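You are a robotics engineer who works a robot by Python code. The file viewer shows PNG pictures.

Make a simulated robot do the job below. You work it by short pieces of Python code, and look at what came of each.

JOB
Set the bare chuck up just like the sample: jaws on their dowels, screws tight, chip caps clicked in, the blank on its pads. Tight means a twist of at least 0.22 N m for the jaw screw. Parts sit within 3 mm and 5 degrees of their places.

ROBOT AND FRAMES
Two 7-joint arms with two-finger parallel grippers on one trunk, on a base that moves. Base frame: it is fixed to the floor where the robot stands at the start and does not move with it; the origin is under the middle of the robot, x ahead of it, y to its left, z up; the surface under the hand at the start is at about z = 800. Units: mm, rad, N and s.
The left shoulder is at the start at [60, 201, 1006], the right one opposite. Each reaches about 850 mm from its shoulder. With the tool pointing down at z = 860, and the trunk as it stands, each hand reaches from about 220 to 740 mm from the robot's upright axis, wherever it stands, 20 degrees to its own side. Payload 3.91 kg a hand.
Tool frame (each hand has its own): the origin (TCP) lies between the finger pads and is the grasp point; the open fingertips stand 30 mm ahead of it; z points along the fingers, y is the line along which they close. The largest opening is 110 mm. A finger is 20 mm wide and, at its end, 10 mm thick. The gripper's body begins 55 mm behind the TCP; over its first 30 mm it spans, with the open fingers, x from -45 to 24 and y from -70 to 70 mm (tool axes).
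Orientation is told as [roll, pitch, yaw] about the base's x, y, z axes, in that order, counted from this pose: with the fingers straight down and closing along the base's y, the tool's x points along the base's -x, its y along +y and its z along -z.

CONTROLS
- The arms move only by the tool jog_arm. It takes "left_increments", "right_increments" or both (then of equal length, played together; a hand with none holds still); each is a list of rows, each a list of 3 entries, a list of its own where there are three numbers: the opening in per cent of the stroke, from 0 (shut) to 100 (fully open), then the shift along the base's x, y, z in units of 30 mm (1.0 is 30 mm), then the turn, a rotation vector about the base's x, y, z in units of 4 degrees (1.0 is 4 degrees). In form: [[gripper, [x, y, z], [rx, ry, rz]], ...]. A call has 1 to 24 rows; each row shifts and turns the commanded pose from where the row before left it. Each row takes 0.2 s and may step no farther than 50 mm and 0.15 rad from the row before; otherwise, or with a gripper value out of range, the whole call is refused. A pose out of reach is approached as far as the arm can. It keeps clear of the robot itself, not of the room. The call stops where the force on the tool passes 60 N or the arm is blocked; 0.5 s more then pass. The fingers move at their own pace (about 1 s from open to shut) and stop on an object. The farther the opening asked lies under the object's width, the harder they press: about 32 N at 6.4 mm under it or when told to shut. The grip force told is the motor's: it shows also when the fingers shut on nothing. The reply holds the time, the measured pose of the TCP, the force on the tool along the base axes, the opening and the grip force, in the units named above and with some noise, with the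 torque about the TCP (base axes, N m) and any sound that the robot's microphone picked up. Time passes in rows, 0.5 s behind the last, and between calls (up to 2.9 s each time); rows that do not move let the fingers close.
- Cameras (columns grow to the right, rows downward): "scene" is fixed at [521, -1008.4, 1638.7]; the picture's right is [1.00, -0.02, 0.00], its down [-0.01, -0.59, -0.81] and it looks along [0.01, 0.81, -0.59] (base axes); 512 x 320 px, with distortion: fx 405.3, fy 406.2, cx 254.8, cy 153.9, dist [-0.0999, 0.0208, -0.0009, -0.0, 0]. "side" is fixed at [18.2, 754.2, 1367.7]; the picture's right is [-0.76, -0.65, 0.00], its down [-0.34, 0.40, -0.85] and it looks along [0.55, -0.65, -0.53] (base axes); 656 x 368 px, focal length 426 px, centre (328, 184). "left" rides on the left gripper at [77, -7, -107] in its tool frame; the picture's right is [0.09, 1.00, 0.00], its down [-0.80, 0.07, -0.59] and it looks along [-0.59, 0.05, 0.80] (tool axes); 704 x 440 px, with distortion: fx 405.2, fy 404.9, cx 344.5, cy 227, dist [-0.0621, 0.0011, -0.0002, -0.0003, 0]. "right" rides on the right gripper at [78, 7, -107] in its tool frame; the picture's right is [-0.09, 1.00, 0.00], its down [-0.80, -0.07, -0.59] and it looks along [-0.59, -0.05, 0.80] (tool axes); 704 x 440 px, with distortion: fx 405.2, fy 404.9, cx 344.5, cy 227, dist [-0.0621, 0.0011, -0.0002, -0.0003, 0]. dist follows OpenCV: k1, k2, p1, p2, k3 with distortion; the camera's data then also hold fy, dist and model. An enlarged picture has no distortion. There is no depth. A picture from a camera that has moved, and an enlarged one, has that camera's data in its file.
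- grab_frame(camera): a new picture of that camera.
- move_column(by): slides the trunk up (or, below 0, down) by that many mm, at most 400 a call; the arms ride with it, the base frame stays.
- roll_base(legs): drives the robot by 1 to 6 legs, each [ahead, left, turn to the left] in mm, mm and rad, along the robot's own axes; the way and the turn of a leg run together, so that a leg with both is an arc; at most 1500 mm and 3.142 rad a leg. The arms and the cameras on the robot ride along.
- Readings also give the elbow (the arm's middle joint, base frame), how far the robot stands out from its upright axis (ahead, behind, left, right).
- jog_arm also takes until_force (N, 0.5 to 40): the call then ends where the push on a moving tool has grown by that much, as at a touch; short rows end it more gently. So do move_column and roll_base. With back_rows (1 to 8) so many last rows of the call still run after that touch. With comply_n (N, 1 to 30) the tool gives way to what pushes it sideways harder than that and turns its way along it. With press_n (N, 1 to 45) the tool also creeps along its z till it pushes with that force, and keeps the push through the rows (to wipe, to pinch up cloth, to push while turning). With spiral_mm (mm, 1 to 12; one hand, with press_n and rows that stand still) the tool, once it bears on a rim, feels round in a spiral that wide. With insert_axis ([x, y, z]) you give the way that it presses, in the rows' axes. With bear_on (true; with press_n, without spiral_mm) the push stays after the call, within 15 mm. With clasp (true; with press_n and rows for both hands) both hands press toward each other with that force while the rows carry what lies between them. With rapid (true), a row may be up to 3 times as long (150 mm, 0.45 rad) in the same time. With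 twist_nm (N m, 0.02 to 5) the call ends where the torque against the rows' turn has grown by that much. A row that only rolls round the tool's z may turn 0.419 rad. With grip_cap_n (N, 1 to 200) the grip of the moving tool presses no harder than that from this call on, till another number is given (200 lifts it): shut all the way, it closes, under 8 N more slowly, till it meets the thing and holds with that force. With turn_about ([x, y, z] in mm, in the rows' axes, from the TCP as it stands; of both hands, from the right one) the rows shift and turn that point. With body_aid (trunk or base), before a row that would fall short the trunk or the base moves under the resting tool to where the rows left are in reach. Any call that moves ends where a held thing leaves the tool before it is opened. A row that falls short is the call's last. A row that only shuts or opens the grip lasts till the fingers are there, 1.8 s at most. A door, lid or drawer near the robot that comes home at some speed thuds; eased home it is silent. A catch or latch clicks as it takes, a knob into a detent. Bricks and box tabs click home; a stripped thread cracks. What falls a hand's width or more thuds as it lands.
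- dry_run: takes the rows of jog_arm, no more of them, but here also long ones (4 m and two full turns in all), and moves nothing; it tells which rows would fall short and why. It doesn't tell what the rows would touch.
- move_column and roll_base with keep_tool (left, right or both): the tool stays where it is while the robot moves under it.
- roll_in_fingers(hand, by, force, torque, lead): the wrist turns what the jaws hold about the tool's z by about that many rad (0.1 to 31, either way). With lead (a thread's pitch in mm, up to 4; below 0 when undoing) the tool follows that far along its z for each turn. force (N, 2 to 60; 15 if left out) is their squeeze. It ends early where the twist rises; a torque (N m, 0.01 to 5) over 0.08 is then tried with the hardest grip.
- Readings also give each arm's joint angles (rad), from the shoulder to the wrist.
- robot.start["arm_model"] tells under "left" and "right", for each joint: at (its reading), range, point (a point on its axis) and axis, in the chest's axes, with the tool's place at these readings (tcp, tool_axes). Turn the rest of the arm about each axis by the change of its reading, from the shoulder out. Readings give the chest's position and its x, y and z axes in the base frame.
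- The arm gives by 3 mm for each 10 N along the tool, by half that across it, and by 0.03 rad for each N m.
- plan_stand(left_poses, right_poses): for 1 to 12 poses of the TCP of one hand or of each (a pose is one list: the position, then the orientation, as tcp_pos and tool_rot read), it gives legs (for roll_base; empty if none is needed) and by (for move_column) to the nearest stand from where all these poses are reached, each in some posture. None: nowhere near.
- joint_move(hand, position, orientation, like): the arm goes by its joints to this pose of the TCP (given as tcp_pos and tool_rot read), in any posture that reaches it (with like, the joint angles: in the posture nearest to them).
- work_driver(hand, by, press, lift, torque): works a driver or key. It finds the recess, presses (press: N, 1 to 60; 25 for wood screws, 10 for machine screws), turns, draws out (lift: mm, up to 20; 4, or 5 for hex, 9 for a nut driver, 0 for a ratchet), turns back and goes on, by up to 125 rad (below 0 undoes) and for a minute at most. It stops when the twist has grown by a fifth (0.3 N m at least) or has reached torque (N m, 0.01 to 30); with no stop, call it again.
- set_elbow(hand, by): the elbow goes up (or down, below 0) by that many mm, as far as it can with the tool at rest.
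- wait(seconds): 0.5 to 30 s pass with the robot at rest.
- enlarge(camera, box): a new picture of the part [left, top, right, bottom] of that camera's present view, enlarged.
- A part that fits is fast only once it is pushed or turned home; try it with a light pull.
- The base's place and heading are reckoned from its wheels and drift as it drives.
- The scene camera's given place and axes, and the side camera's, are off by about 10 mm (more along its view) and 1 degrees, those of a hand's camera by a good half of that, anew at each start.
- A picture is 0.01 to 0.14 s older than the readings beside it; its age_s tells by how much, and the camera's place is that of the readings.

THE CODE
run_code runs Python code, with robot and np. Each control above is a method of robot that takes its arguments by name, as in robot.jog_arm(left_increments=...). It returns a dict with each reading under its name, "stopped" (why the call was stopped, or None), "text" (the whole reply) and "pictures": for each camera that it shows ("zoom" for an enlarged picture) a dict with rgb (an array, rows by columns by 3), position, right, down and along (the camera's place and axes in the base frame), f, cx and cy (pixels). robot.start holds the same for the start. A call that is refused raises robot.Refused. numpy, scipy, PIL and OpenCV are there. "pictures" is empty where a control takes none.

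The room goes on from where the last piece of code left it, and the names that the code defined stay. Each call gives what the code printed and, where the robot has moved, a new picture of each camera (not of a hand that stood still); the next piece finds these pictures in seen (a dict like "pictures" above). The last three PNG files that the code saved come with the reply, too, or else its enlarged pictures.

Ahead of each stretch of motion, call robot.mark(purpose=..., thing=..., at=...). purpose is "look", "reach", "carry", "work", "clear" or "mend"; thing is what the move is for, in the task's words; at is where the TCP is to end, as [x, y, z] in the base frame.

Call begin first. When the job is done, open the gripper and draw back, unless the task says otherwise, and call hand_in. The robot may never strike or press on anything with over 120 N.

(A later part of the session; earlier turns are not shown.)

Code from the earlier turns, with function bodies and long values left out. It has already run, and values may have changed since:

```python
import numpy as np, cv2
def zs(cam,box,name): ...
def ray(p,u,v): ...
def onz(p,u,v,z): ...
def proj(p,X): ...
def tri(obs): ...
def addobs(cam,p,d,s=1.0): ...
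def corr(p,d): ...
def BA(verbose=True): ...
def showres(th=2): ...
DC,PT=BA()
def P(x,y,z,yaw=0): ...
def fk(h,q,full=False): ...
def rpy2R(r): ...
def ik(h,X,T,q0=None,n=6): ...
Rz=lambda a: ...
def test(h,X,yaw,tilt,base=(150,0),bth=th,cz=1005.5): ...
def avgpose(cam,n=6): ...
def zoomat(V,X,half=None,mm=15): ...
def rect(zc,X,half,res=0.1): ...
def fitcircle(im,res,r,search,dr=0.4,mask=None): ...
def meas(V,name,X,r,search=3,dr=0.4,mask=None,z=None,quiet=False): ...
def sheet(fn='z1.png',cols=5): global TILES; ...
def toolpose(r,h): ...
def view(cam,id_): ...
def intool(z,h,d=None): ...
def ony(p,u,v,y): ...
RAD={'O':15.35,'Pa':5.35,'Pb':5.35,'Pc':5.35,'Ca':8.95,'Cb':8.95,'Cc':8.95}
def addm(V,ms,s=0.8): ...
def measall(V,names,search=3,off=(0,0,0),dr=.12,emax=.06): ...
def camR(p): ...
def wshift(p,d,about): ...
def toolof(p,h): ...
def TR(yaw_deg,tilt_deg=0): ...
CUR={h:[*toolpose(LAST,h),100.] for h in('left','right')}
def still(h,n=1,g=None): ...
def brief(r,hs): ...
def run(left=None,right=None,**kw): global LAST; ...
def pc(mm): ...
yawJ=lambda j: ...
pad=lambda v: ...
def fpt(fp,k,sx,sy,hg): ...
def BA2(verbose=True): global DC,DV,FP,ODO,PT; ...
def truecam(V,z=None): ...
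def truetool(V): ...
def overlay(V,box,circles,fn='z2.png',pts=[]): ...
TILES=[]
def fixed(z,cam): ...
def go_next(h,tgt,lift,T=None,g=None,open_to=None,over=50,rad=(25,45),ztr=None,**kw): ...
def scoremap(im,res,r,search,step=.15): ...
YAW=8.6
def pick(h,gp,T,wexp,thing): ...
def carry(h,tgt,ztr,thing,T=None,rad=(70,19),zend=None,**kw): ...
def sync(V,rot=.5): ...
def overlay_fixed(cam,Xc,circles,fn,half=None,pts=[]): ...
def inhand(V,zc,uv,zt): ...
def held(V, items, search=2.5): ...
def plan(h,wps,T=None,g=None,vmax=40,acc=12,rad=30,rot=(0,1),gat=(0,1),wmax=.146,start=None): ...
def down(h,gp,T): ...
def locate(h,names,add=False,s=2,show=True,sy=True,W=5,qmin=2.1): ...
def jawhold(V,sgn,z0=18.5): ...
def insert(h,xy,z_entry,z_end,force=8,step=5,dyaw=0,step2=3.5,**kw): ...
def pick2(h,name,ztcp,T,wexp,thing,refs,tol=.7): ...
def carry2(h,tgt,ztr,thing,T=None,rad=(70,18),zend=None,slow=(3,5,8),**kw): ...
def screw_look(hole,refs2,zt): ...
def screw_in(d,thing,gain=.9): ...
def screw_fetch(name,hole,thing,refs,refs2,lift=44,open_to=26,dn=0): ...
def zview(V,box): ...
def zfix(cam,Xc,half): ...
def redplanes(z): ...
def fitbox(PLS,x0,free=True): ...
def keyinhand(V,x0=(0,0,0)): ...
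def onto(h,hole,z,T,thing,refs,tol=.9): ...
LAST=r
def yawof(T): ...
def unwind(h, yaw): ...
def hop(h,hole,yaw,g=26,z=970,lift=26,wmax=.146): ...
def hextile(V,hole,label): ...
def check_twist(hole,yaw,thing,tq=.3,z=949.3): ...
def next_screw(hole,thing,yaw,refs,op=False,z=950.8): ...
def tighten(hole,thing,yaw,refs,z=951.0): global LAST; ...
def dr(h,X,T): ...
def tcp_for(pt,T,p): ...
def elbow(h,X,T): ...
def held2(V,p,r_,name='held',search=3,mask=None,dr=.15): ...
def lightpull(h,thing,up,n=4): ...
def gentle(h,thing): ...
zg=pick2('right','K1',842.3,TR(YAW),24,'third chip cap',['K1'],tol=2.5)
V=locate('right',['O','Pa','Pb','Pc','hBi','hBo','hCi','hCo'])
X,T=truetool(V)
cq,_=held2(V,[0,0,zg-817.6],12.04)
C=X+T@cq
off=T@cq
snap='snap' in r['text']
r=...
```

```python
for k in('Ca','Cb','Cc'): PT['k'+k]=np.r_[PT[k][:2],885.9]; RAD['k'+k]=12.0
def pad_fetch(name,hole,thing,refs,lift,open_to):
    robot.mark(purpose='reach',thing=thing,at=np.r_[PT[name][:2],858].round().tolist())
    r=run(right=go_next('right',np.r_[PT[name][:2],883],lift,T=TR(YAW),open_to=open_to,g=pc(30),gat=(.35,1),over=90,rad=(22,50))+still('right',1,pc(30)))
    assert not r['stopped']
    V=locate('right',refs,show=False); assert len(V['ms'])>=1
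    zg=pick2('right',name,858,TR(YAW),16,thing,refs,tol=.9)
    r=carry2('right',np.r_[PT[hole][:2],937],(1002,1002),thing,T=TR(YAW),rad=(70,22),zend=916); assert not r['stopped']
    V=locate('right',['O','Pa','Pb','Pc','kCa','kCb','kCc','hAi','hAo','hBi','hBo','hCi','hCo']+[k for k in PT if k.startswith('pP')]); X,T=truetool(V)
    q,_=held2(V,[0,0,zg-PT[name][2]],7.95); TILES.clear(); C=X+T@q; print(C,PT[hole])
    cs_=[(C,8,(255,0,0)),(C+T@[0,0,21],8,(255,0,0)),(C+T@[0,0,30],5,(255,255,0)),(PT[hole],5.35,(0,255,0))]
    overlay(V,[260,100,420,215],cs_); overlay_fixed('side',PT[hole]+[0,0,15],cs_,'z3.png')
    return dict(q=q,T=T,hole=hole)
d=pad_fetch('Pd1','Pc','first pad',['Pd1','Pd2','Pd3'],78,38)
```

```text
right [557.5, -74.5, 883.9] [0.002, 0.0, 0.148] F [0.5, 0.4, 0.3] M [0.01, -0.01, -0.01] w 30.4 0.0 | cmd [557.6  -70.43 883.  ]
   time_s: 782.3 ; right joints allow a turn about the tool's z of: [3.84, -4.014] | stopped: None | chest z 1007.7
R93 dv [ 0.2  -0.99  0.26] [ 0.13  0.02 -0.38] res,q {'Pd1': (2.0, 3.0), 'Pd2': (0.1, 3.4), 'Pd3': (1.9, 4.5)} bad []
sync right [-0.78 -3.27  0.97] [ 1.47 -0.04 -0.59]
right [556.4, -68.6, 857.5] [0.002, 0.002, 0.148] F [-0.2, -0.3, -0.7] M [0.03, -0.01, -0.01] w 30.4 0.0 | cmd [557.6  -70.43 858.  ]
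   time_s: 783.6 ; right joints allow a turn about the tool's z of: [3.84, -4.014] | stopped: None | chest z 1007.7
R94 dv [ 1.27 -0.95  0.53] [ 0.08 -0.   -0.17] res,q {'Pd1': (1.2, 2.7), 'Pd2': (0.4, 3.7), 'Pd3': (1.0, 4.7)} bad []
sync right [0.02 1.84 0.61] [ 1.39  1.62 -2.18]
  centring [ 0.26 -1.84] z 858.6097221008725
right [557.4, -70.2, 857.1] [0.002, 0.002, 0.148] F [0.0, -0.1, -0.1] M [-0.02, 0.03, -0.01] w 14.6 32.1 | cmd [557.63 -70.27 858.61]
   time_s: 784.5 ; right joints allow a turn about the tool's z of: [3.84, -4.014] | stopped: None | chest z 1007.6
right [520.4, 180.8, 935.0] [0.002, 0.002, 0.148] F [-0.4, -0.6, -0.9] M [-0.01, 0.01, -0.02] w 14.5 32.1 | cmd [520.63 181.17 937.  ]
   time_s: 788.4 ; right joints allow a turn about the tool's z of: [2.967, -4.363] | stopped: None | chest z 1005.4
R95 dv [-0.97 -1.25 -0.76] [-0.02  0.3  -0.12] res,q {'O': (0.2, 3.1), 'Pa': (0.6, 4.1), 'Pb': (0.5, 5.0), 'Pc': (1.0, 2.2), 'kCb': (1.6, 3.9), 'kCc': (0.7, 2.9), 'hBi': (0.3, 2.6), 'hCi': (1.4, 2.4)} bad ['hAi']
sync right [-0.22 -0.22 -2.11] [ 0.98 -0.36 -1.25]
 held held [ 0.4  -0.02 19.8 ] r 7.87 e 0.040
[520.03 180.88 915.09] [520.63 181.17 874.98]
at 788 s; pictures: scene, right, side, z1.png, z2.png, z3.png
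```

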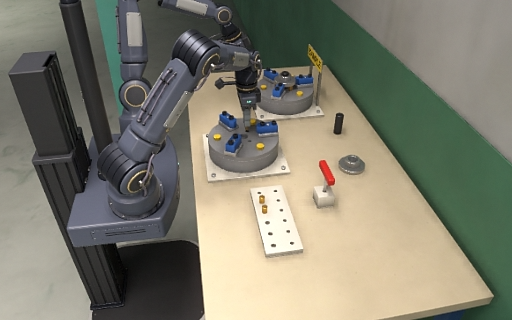

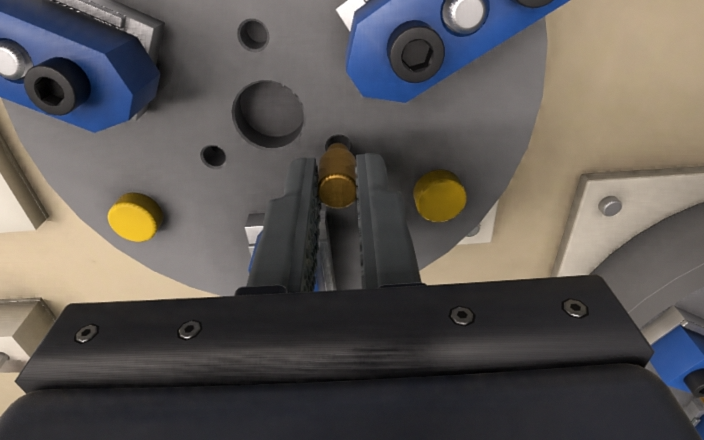

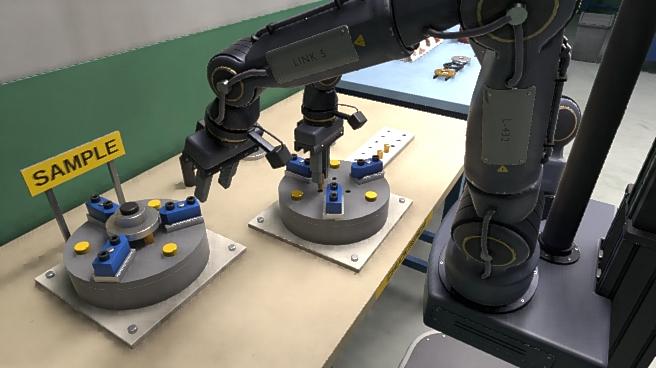

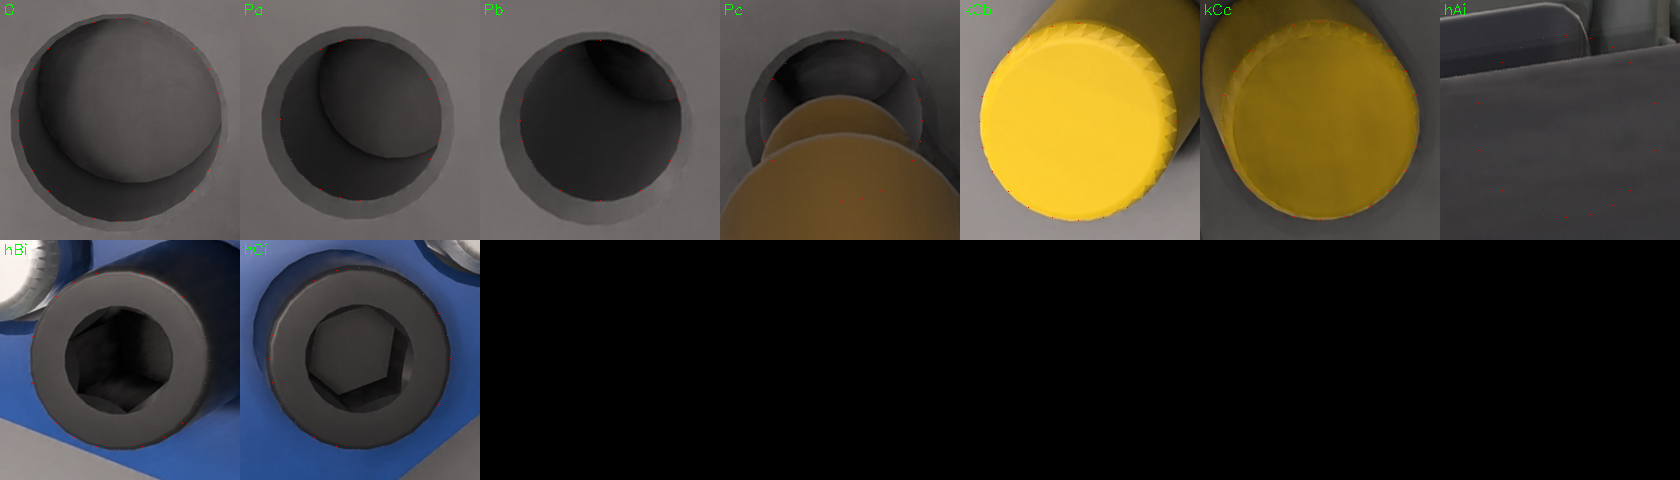

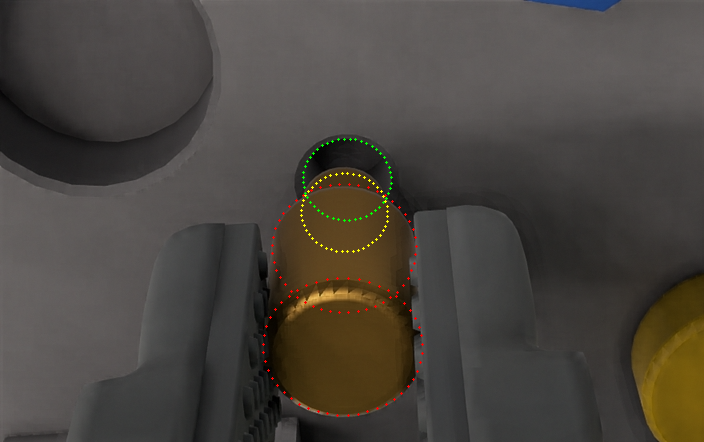

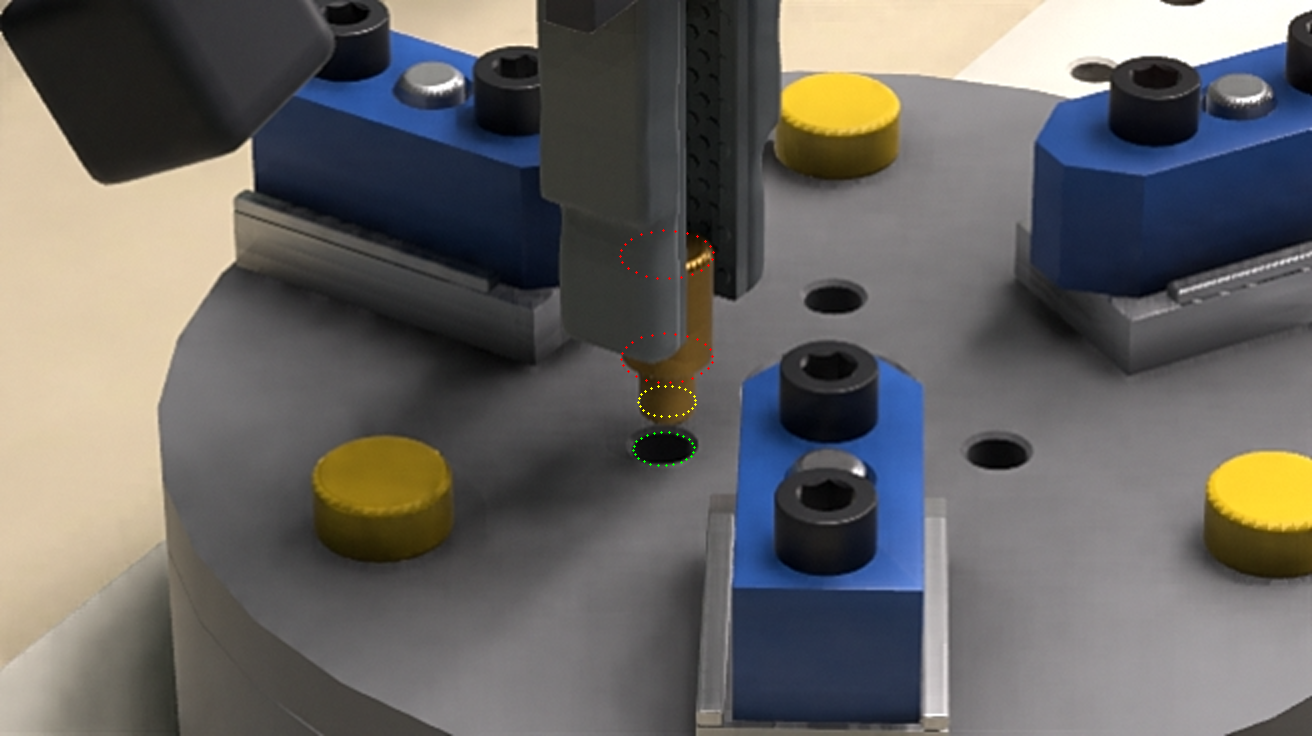

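```python
def pad_in(d,thing):
    off=d['T']@(d['q']+[0,0,28]); hole=d['hole']; zt=d['q'][2]
    robot.mark(purpose='carry',thing=thing,at=np.r_[PT[hole][:2],897+zt].round().tolist())
    X=CUR['right'][0]; tg=PT[hole][:2]-off[:2]; tg=X[:2]+.9*(tg-X[:2])
    r=insert('right',tg,910+zt,893.5+zt,force=10,step=2.4,step2=2.8)
    V=locate('right',['O','Pa','Pb','Pc','kCa','kCb','kCc','hBi','hCi','hAi'],show=False,sy=False); X,T=truetool(V)
    q,_=held2(V,d['q'],7.95); TILES.clear(); C=X+T@q; print('pad top circle',C)
    CUR['right'][0]=(CUR['right'][0]+X)/2
    PT['p'+hole]=np.r_[PT[hole][:2],896.9]; RAD['p'+hole]=8.0
    return C[2]
zp=pad_in(d,'first pad'); assert 895.5<zp<898.3
d=pad_fetch('Pd2','Pb','second pad',['Pd2','Pd3'],75,26)
```

```text
right [520.2, 181.8, 915.2] [0.002, 0.0, 0.148] F [0.3, -1.4, 5.8] M [-0.03, 0.04, 0.02] w 14.6 32.0 | cmd [520.95 181.17 913.3 ]
   time_s: 790.5 ; right joints allow a turn about the tool's z of: [2.967, -4.363] | stopped: None | chest z 1005.6
R96 dv [-0.75 -1.49  1.02] [-0.05  0.15 -0.06] res,q {'O': (2.6, 3.3), 'Pa': (0.6, 4.3), 'Pb': (0.9, 5.3), 'kCb': (1.6, 4.2), 'kCc': (0.5, 3.1), 'hCi': (1.1, 2.5)} bad ['Pc']
 held held [ 0.21 -0.05 19.8 ] r 8.02 e 0.036
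pad top circle [521.46 181.51 896.33]
right [562.9, -111.1, 882.2] [0.002, 0.002, 0.148] F [0.2, 0.2, 0.0] M [0.0, 0.0, -0.01] w 29.6 0.1 | cmd [ 564.01 -111.86  883.  ]
   time_s: 795.1 ; right joints allow a turn about the tool's z of: [3.84, -3.84] | stopped: None | chest z 1006.6
R97 dv [-0.3   0.11  0.15] [ 0.06  0.02 -0.14] res,q {'Pd2': (1.2, 2.9), 'Pd3': (1.3, 3.7)} bad []
sync right [-0.77  0.73 -0.54] [1.59 2.53 0.19]
right [564.0, -113.4, 857.2] [0.002, 0.002, 0.148] F [-0.2, 0.8, -0.5] M [0.0, 0.0, 0.0] w 29.6 0.1 | cmd [ 564.01 -111.86  858.  ]
   time_s: 796.2 ; right joints allow a turn about the tool's z of: [3.84, -3.84] | stopped: None | chest z 1006.7
R98 dv [ 0.34  0.68 -1.22] [ 0.11  0.01 -0.07] res,q {'Pd2': (1.4, 3.0), 'Pd3': (1.7, 3.7)} bad []
sync right [ 0.97 -0.39  0.56] [-0.22  1.56 -0.93]
  centring [0.87 0.53] z 858.555140767977
right [563.9, -113.0, 857.6] [0.0, 0.002, 0.148] F [-0.18, 0.12, -0.03] M [0.02, -0.04, -0.02] w 14.6 32.1 | cmd [ 564.98 -112.25  858.56]
   time_s: 797.2 ; right joints allow a turn about the tool's z of: [3.84, -3.84] | stopped: None | chest z 1006.6
right [527.8, 124.4, 935.6] [0.0, 0.002, 0.148] F [-0.1, 0.4, -0.7] M [0.02, -0.02, 0.01] w 14.6 31.9 | cmd [529.67 123.   937.  ]
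   time_s: 801.0 ; right joints allow a turn about the tool's z of: [3.142, -4.363] | stopped: None | chest z 1006.1
R99 dv [-0.5   0.01 -0.39] [0.02 0.1  0.38] res,q {'O': (0.4, 2.6), 'Pa': (0.8, 3.6), 'kCb': (1.5, 3.2), 'kCc': (0.7, 3.9), 'hBi': (0.5, 2.5), 'hBo': (0.6, 2.7), 'hCi': (1.1, 2.8), 'pPc': (2.6, 3.0)} bad ['Pb', 'Pc', 'hAi']
sync right [-1.11  1.03 -0.28] [-1.67  2.53 -1.86]
 held held [ 0.71 -0.15 19.76] r 7.84 e 0.034
[527.83 123.74 916.96] [529.67 123.   874.98]
at 801 s; pictures: scene, right, side, z1.png, z2.png, z3.png
```

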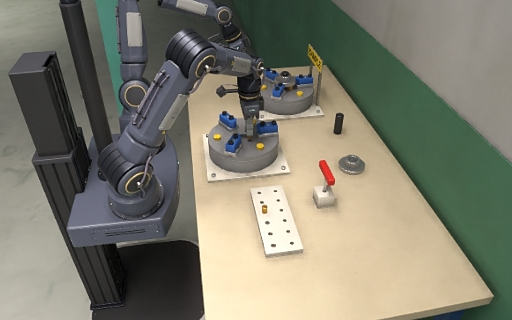

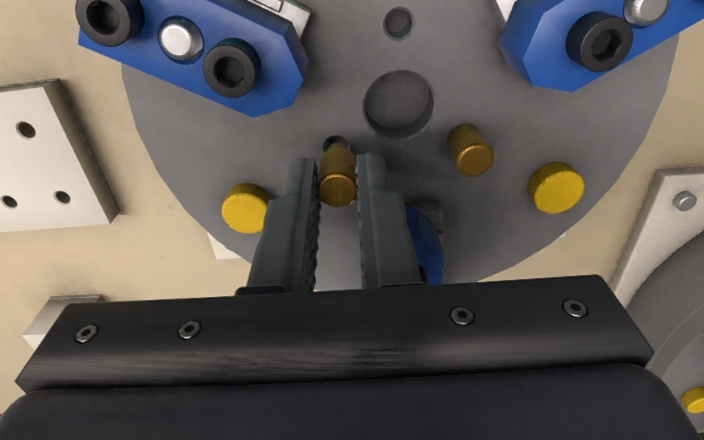

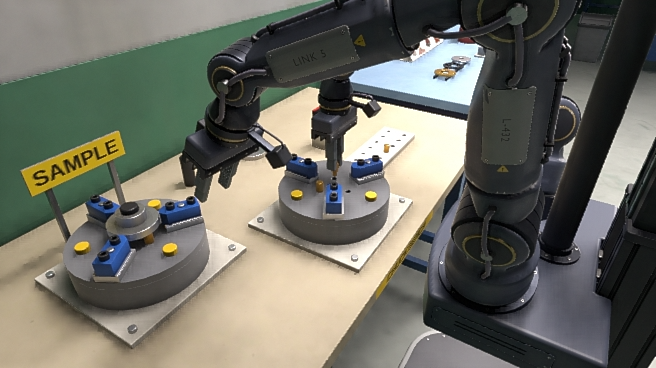

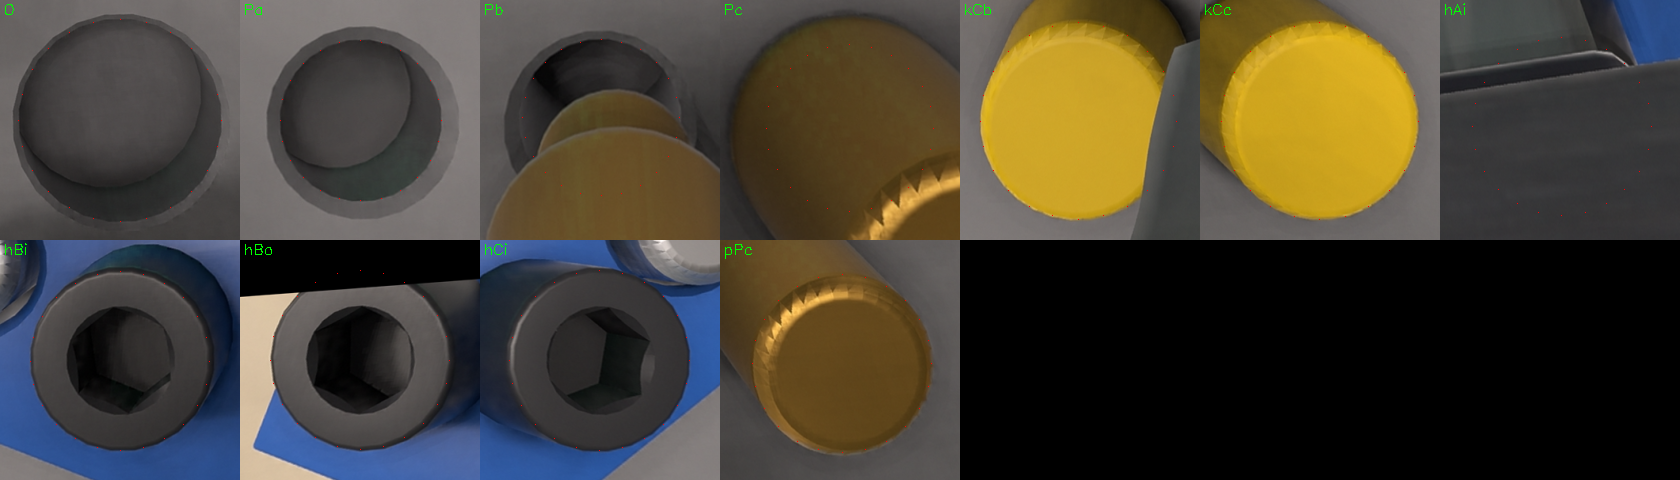

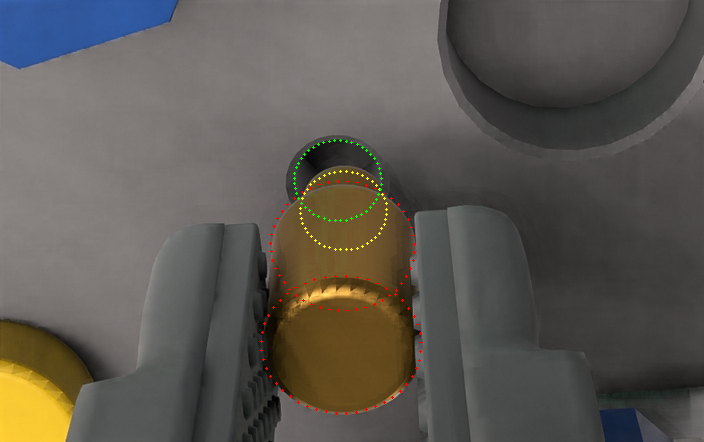

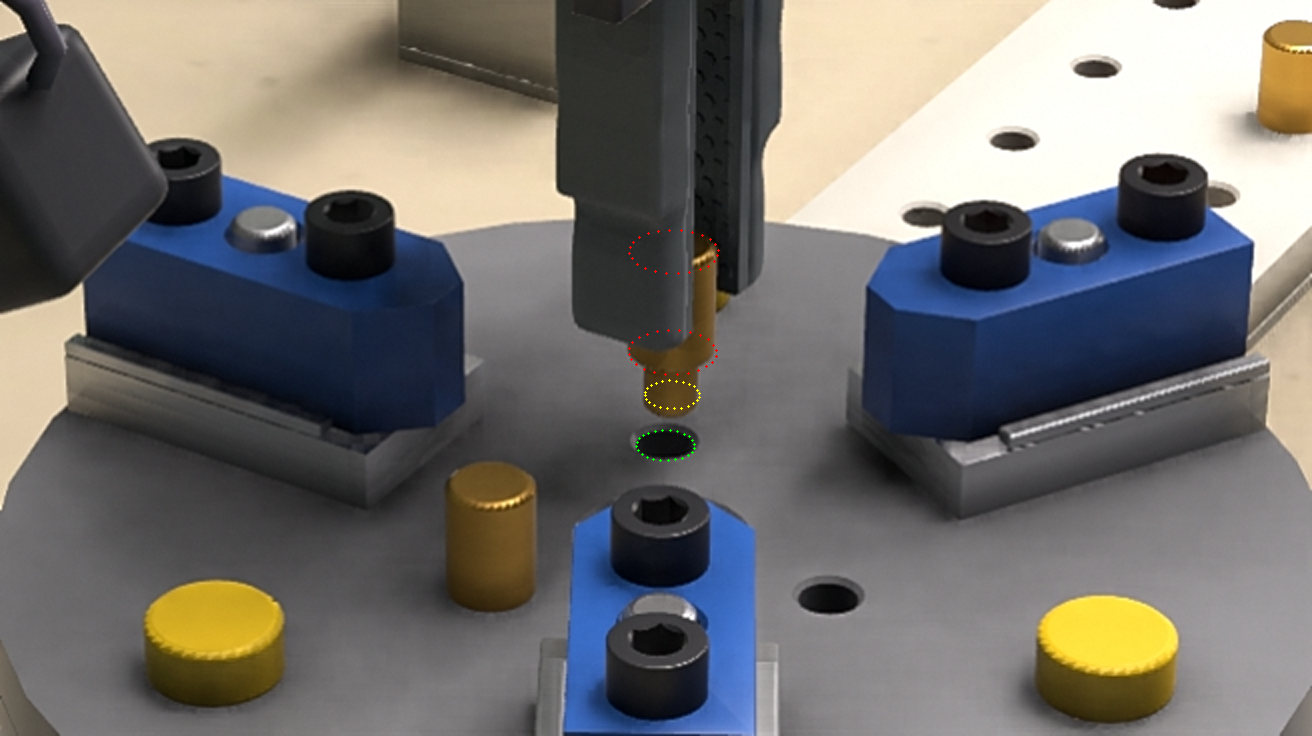

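```python
d['q'][0]-=.2
zp=pad_in(d,'second pad'); assert 895.5<zp<898.3
d=pad_fetch('Pd3','Pa','third pad',['Pd3'],75,26)
```

```text
right [530.7, 122.8, 915.5] [0.002, 0.006, 0.149] F [-2.2, 0.1, 0.4] M [0.02, 0.09, -0.01] w 14.6 32.0 | cmd [530.7 122.8 915.5]
   time_s: 803.6 ; right joints allow a turn about the tool's z of: [3.142, -4.363] ; stopped in row 9 (right hand): the force on the tool changed by as much as was asked; the commanded pose now lies on the row's line, as far along as the tool got | stopped: stopped in row 9 (right hand): the force on the tool changed by as much as was asked; the commanded pose now lies on the row's line, as far along as the tool got | chest z 1006.0
R100 dv [ 0.06 -0.53  0.6 ] [ 0.2   0.06 -0.36] res,q {'O': (2.7, 2.9), 'Pa': (0.8, 3.7), 'kCb': (1.2, 3.4), 'kCc': (0.6, 4.1), 'hBi': (1.4, 2.4), 'hCi': (1.2, 3.0)} bad ['Pb', 'Pc']
 held held [ 0.66  0.09 19.76] r 7.87 e 0.057
pad top circle [530.25 123.2  896.64]
right [571.6, -151.4, 883.2] [-0.002, -0.001, 0.148] F [-0.6, -0.1, -0.6] M [-0.02, -0.02, -0.03] w 29.9 0.0 | cmd [ 570.35 -153.29  883.  ]
   time_s: 808.0 ; right joints allow a turn about the tool's z of: [4.014, -3.665] | stopped: None | chest z 1007.8
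R101 dv [0.13 0.89 0.08] [ 0.03 -0.01 -0.  ] res,q {'Pd3': (0.3, 2.9)} bad []
sync right [1.34 1.7  1.13] [-0.99 -3.3  -0.63]
right [568.6, -155.2, 857.5] [-0.002, -0.001, 0.148] F [0.1, -0.5, 0.6] M [0.01, 0.02, 0.02] w 29.9 0.0 | cmd [ 570.35 -153.29  858.  ]
   time_s: 809.3 ; right joints allow a turn about the tool's z of: [4.014, -3.84] | stopped: None | chest z 1007.8
R102 dv [1.09 0.3  0.61] [ 0.01 -0.02 -0.  ] res,q {'Pd3': (0.4, 2.9)} bad []
sync right [-0.52 -1.27 -0.13] [-0.46 -2.13 -1.06]
  centring [-0.66  1.19] z 857.8704253399916
right [568.4, -152.5, 858.8] [-0.002, 0.001, 0.148] F [-0.8, 0.3, -0.2] M [0.03, 0.02, 0.01] w 14.4 32.1 | cmd [ 570.27 -153.41  857.87]
   time_s: 810.2 ; right joints allow a turn about the tool's z of: [4.014, -3.84] | stopped: None | chest z 1007.8
right [472.6, 143.7, 936.5] [-0.002, 0.001, 0.148] F [-0.1, 0.2, 0.1] M [-0.01, -0.01, -0.03] w 14.4 32.0 | cmd [474.77 144.27 937.  ]
   time_s: 815.1 ; right joints allow a turn about the tool's z of: [2.967, -4.538] | stopped: None | chest z 1006.0
R103 dv [-0.62  0.65  0.25] [-0.29  0.44  0.53] res,q {'kCa': (0.3, 3.3), 'kCb': (1.1, 2.4), 'kCc': (1.9, 2.6), 'hBi': (0.7, 3.1), 'hBo': (1.1, 2.7), 'hCi': (0.2, 3.0), 'hCo': (0.5, 3.9)} bad ['O', 'Pa', 'Pb', 'Pc', 'pPc', 'pPb']
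sync right [-1.13 -0.29 -0.07] [-0.75 -1.9  -1.91]
 held held [-0.32 -0.1  19.07] r 7.94 e 0.025
[474.01 143.92 917.86] [474.77 144.27 874.98]
at 815 s; pictures: scene, right, side, z1.png, z2.png, z3.png
```

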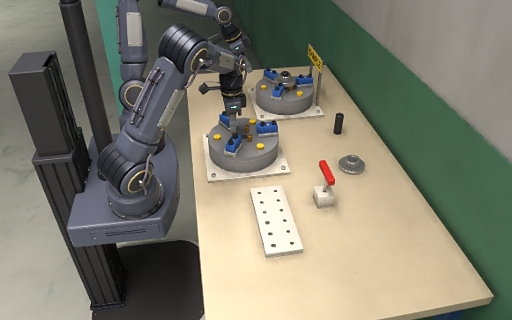

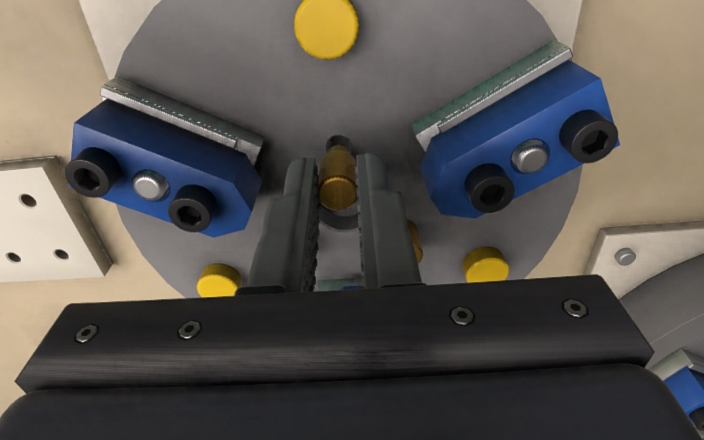

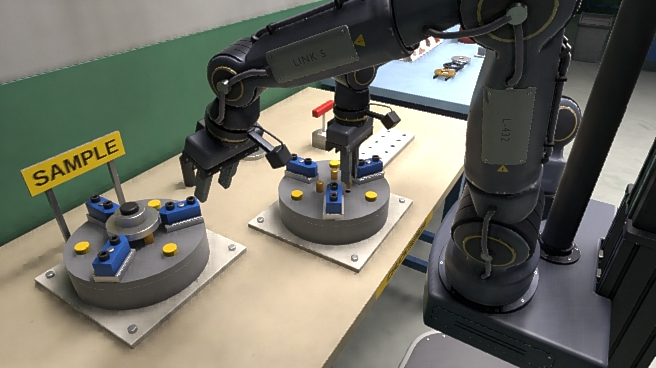

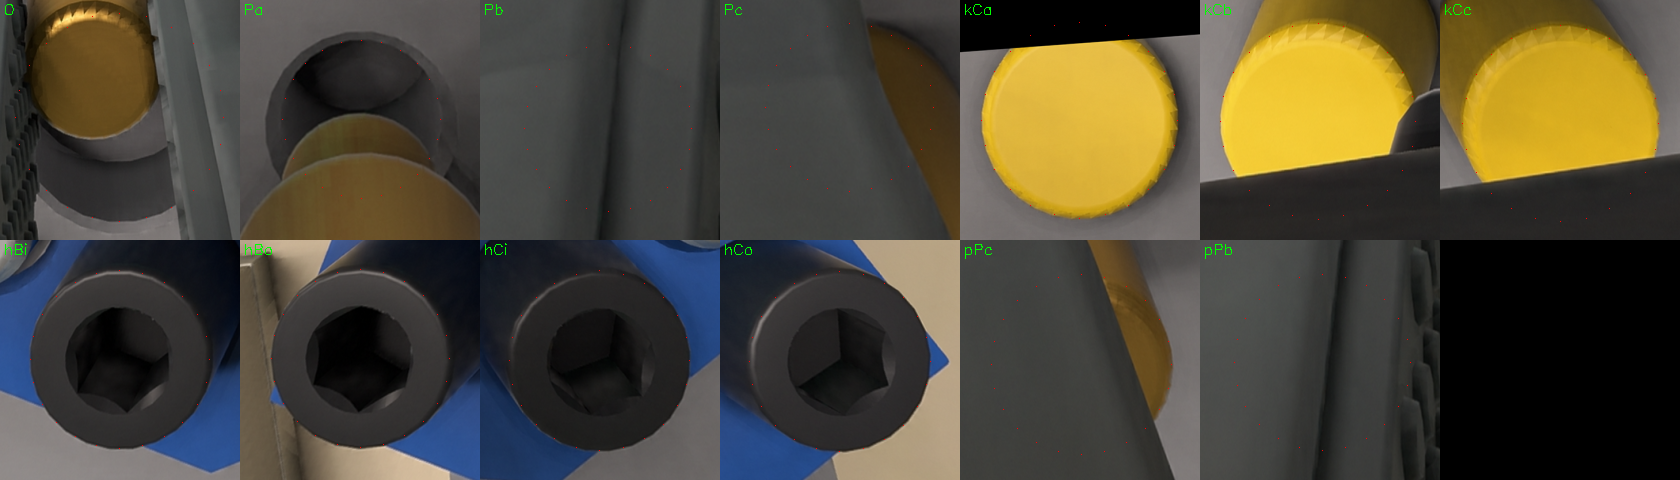

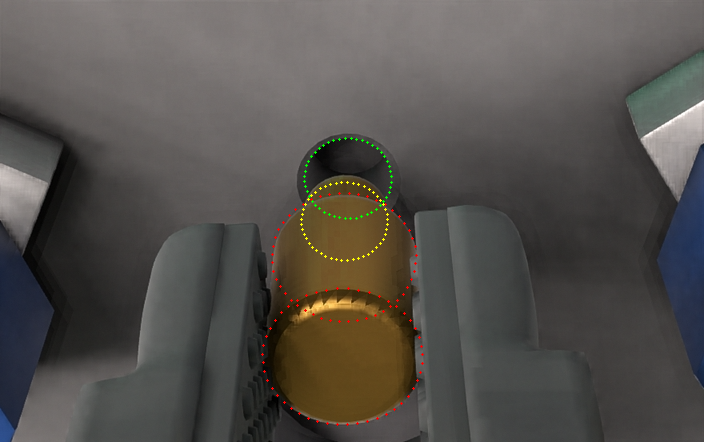

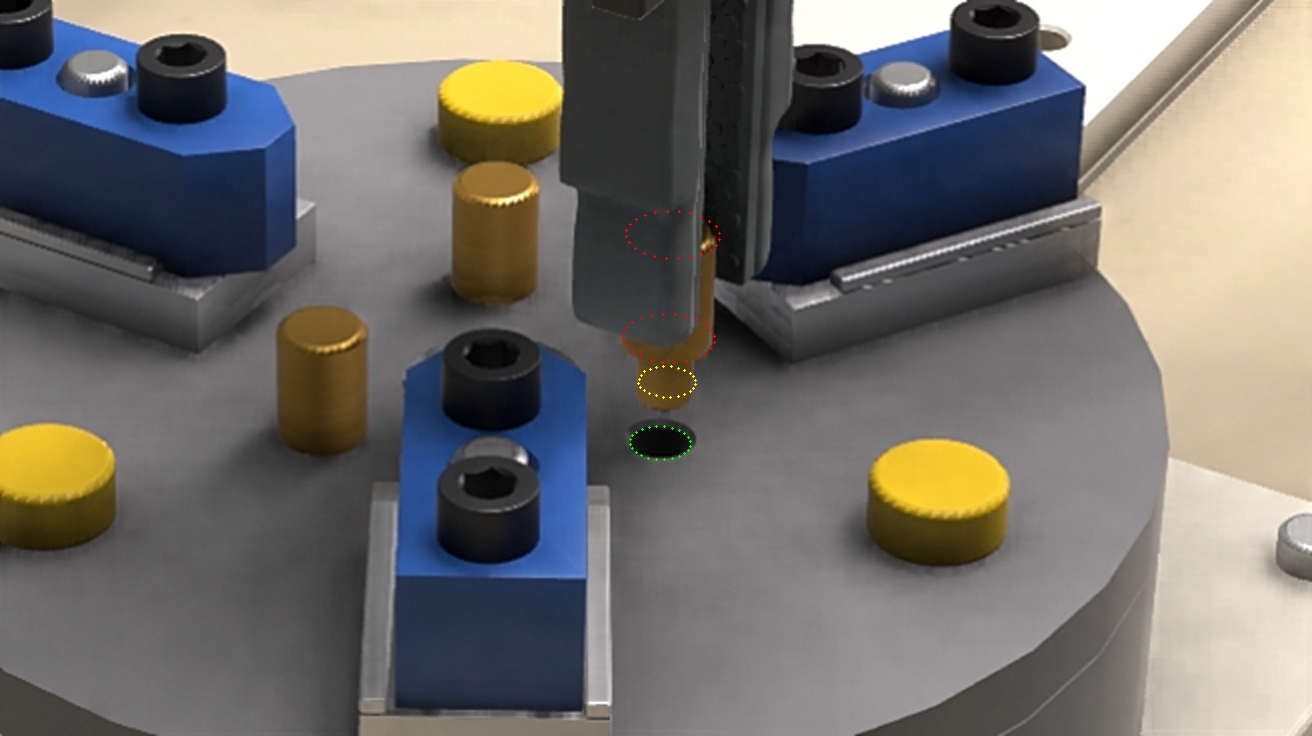

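```python
import inspect
zp=pad_in(d,'third pad'); print(zp)
```

```text
right [474.3, 142.3, 916.6] [-0.001, 0.002, 0.149] F [-1.3, 0.0, -0.4] M [0.01, 0.07, 0.01] w 14.4 31.9 | cmd [474.3 142.3 916.6]
   time_s: 817.9 ; right joints allow a turn about the tool's z of: [2.967, -4.538] ; stopped in row 10 (right hand): the force on the tool changed by as much as was asked; the commanded pose now lies on the row's line, as far along as the tool got | stopped: stopped in row 10 (right hand): the force on the tool changed by as much as was asked; the commanded pose now lies on the row's line, as far along as the tool got | chest z 1005.9
R104 dv [-0.46 -1.26 -0.38] [ 0.26  0.03 -0.53] res,q {'kCa': (1.4, 3.9), 'hBi': (1.4, 3.4), 'hCi': (1.3, 3.1)} bad ['O', 'Pa', 'Pb', 'Pc', 'kCb', 'kCc']
 held held [-0.34 -0.01 19.07] r 7.97 e 0.023
pad top circle [474.75 143.99 897.62]
897.6240042277993
at 818 s; pictures: scene, right, side, 1193_zoom.png, 1194_zoom.png, 1195_zoom.png
```

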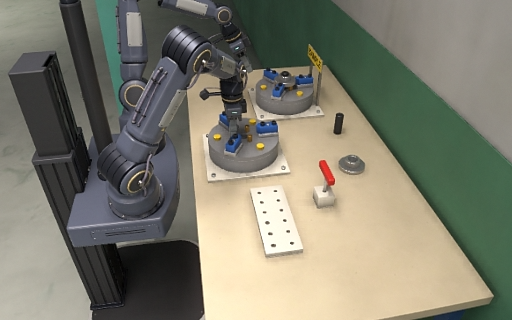

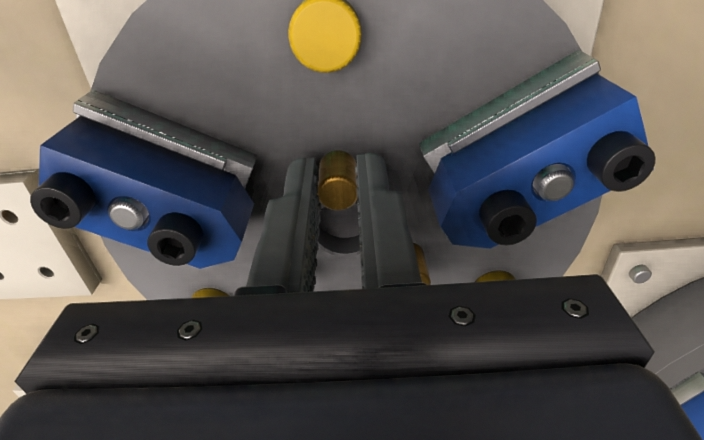

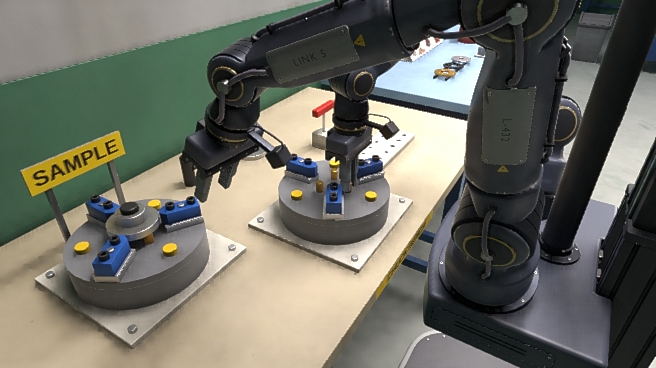

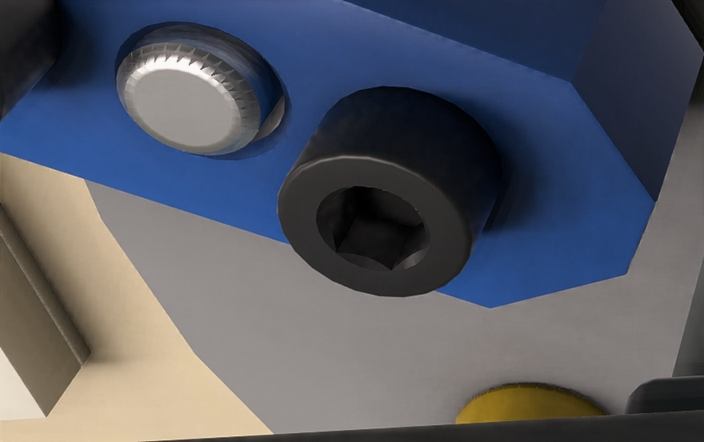

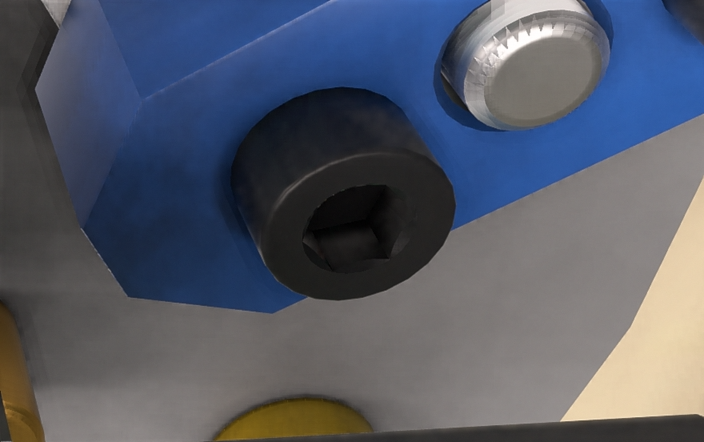

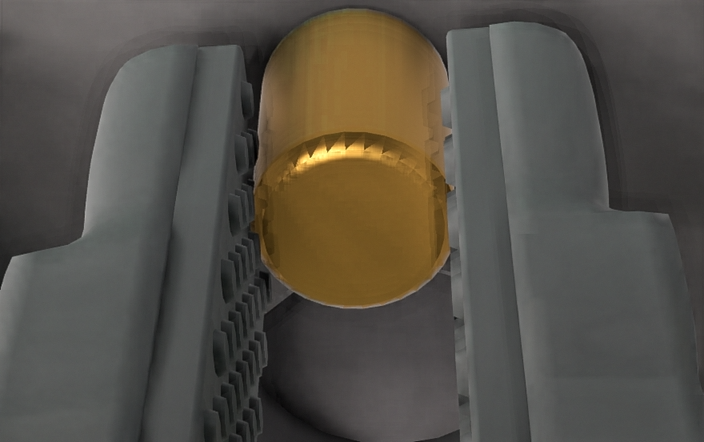

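```python
TB=TR(21,24); TPn=TR(5,25)
gB=np.array([0,0,0.])+tcp_for(np.r_[PT['BL'][:2],822.0],TB,[0,0,28]); print(gB)
gP=tcp_for(PT['PIN']-[0,0,15],TPn,[0,0,12]); print(gP)
X=CUR['right'][0]
rows=still('right',1,pc(26))+plan('right',[X+[0,0,85],np.r_[gB[:2]-[25,10],985],gB+[-8,-3,50]],TB,pc(72),rad=[25,60],rot=(.15,1),gat=(.25,1),start=[X,CUR['right'][1],pc(26)])
print(len(rows)); print(robot.dry_run(right_increments=rows)['text'][:900])
XL=CUR['left'][0]
rowsL=plan('left',[np.r_[gP[:2]-[60,-10],985],gP+[-6,0,55]],TPn,pc(52),rad=60)
print(len(rowsL)); print(robot.dry_run(left_increments=rowsL)['text'][:900])
print(LAST['right_elbow'] if 'right_elbow' in LAST else [k for k in LAST.keys()])
```

```text
[859.67  68.52 847.58]
[855.55 281.26 874.68]
18
every row is in reach
13
every row is in reach
[385.2, -107.9, 1287.6]
at 818 s; pictures: scene, side
```

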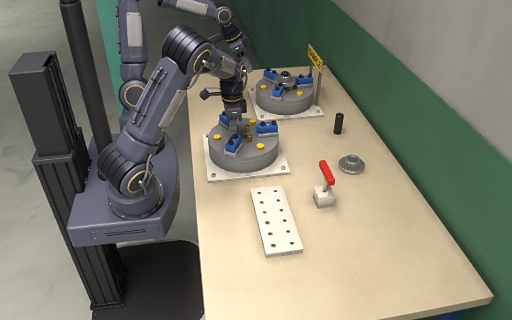

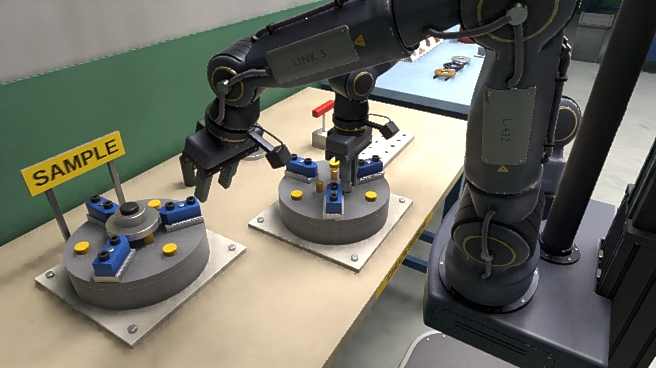

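```python
robot.mark(purpose='clear',thing='third pad',at=np.round(gB+[-8,-3,50]).tolist())
r=run(right=rows+still('right',1,pc(72)))
print(r['right_elbow'])
V=locate('right',['BL','PIN'],show=True,sy=False); VB=V
```

```text
right [852.0, 67.0, 896.7] [-0.003, -0.418, 0.364] F [0.5, 0.4, 0.0] M [0.01, 0.04, -0.02] w 71.8 0.1 | cmd [851.67  65.52 897.58]
   time_s: 822.1 ; right joints allow a turn about the tool's z of: [2.967, -3.316] | stopped: None | chest z 1006.8
[511.8, -121.9, 1147.1]
R105 dv [-1.14  0.16 -1.06] [0.   0.07 0.01] res,q {'BL': (0.7, 4.2)} bad []
at 822 s; pictures: scene, right, side, z1.png
```

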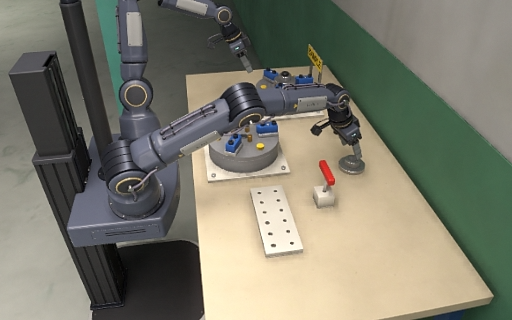

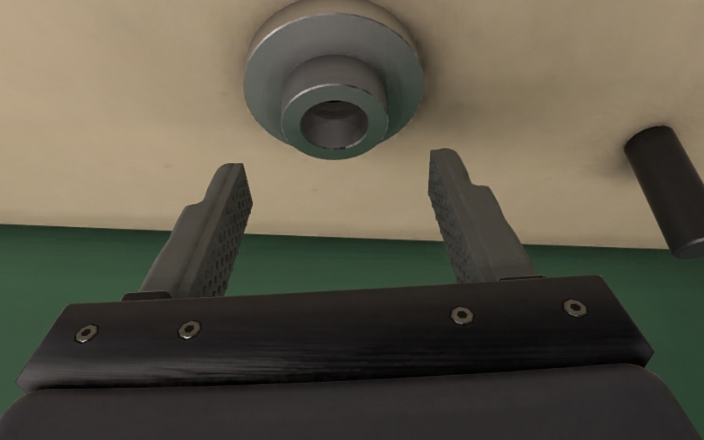

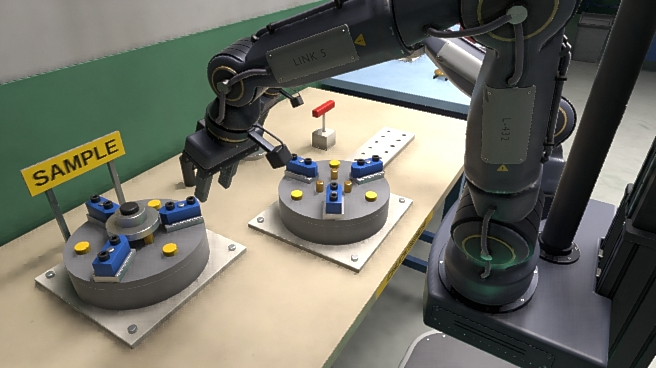

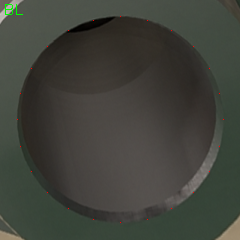

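```python
B=PT['BL']
overlay(VB,[200,0,480,175],[(B,16.33,(255,0,0)),(B-[0,0,.8],25,(0,255,0)),(np.r_[B[:2],814],25,(0,255,0)),(np.r_[B[:2],814],44,(255,255,0)),(np.r_[B[:2],801],44,(0,255,255))],'z2.png')
overlay(VB,[580,110,704,270],[(PT['PIN'],15,(255,0,0)),(np.r_[PT['PIN'][:2],802.5],15,(0,255,0))],'z3.png')
zs('side',[60,170,220,270],'z4.png')
```

```text
at 822 s; pictures: z2.png, z3.png, z4.png
```

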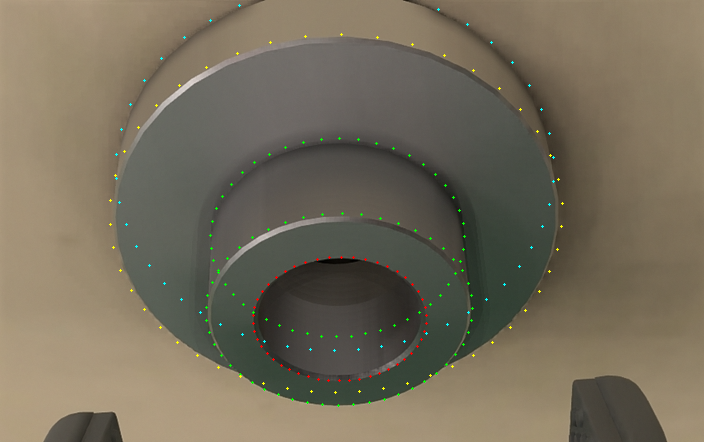

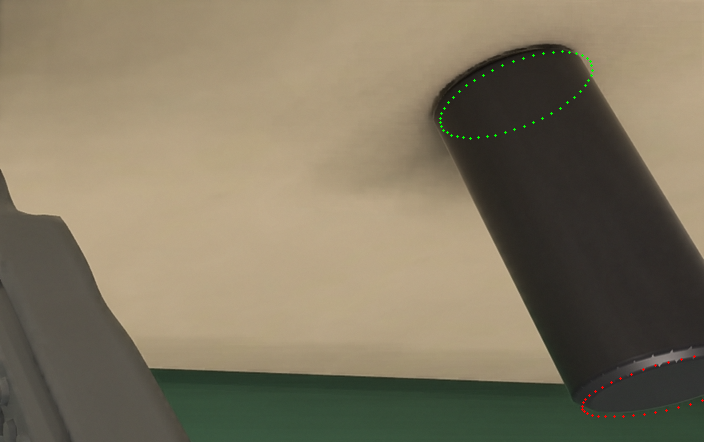

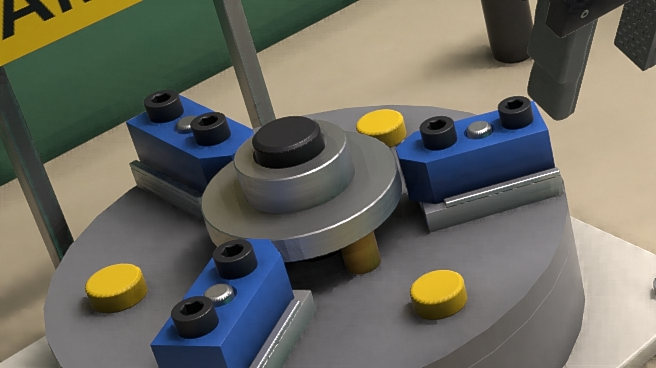

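```python
robot.mark(purpose='reach',thing='centre pin',at=np.round(gP).tolist())
r=run(left=rowsL+still('left',1,pc(52)))
print(r['left_elbow'])
V=locate('left',['PIN','BL'],show=True,sy=False); VP=V
overlay(V,[200,0,480,175],[(PT['PIN'],15,(255,0,0)),(PT['PIN']+[0,0,2],13,(0,255,255)),(np.r_[PT['PIN'][:2],802.5],15,(0,255,0))],'z3.png')
```

```text
left [850.0, 279.6, 930.8] [0.003, -0.435, 0.088] F [0.3, 0.3, 0.3] M [-0.01, 0.0, -0.01] w 52.4 0.1 | cmd [849.55 281.26 929.68]
   time_s: 825.9 ; left joints allow a turn about the tool's z of: [3.142, -3.142] | stopped: None | chest z 1008.3
[451.8, 267.0, 1153.9]
L106 dv [-0.78 -0.49 -0.94] [-0.03  0.05 -0.  ] res,q {'PIN': (0.6, 4.8)} bad []
at 826 s; pictures: scene, left, side, z1.png, z3.png
```

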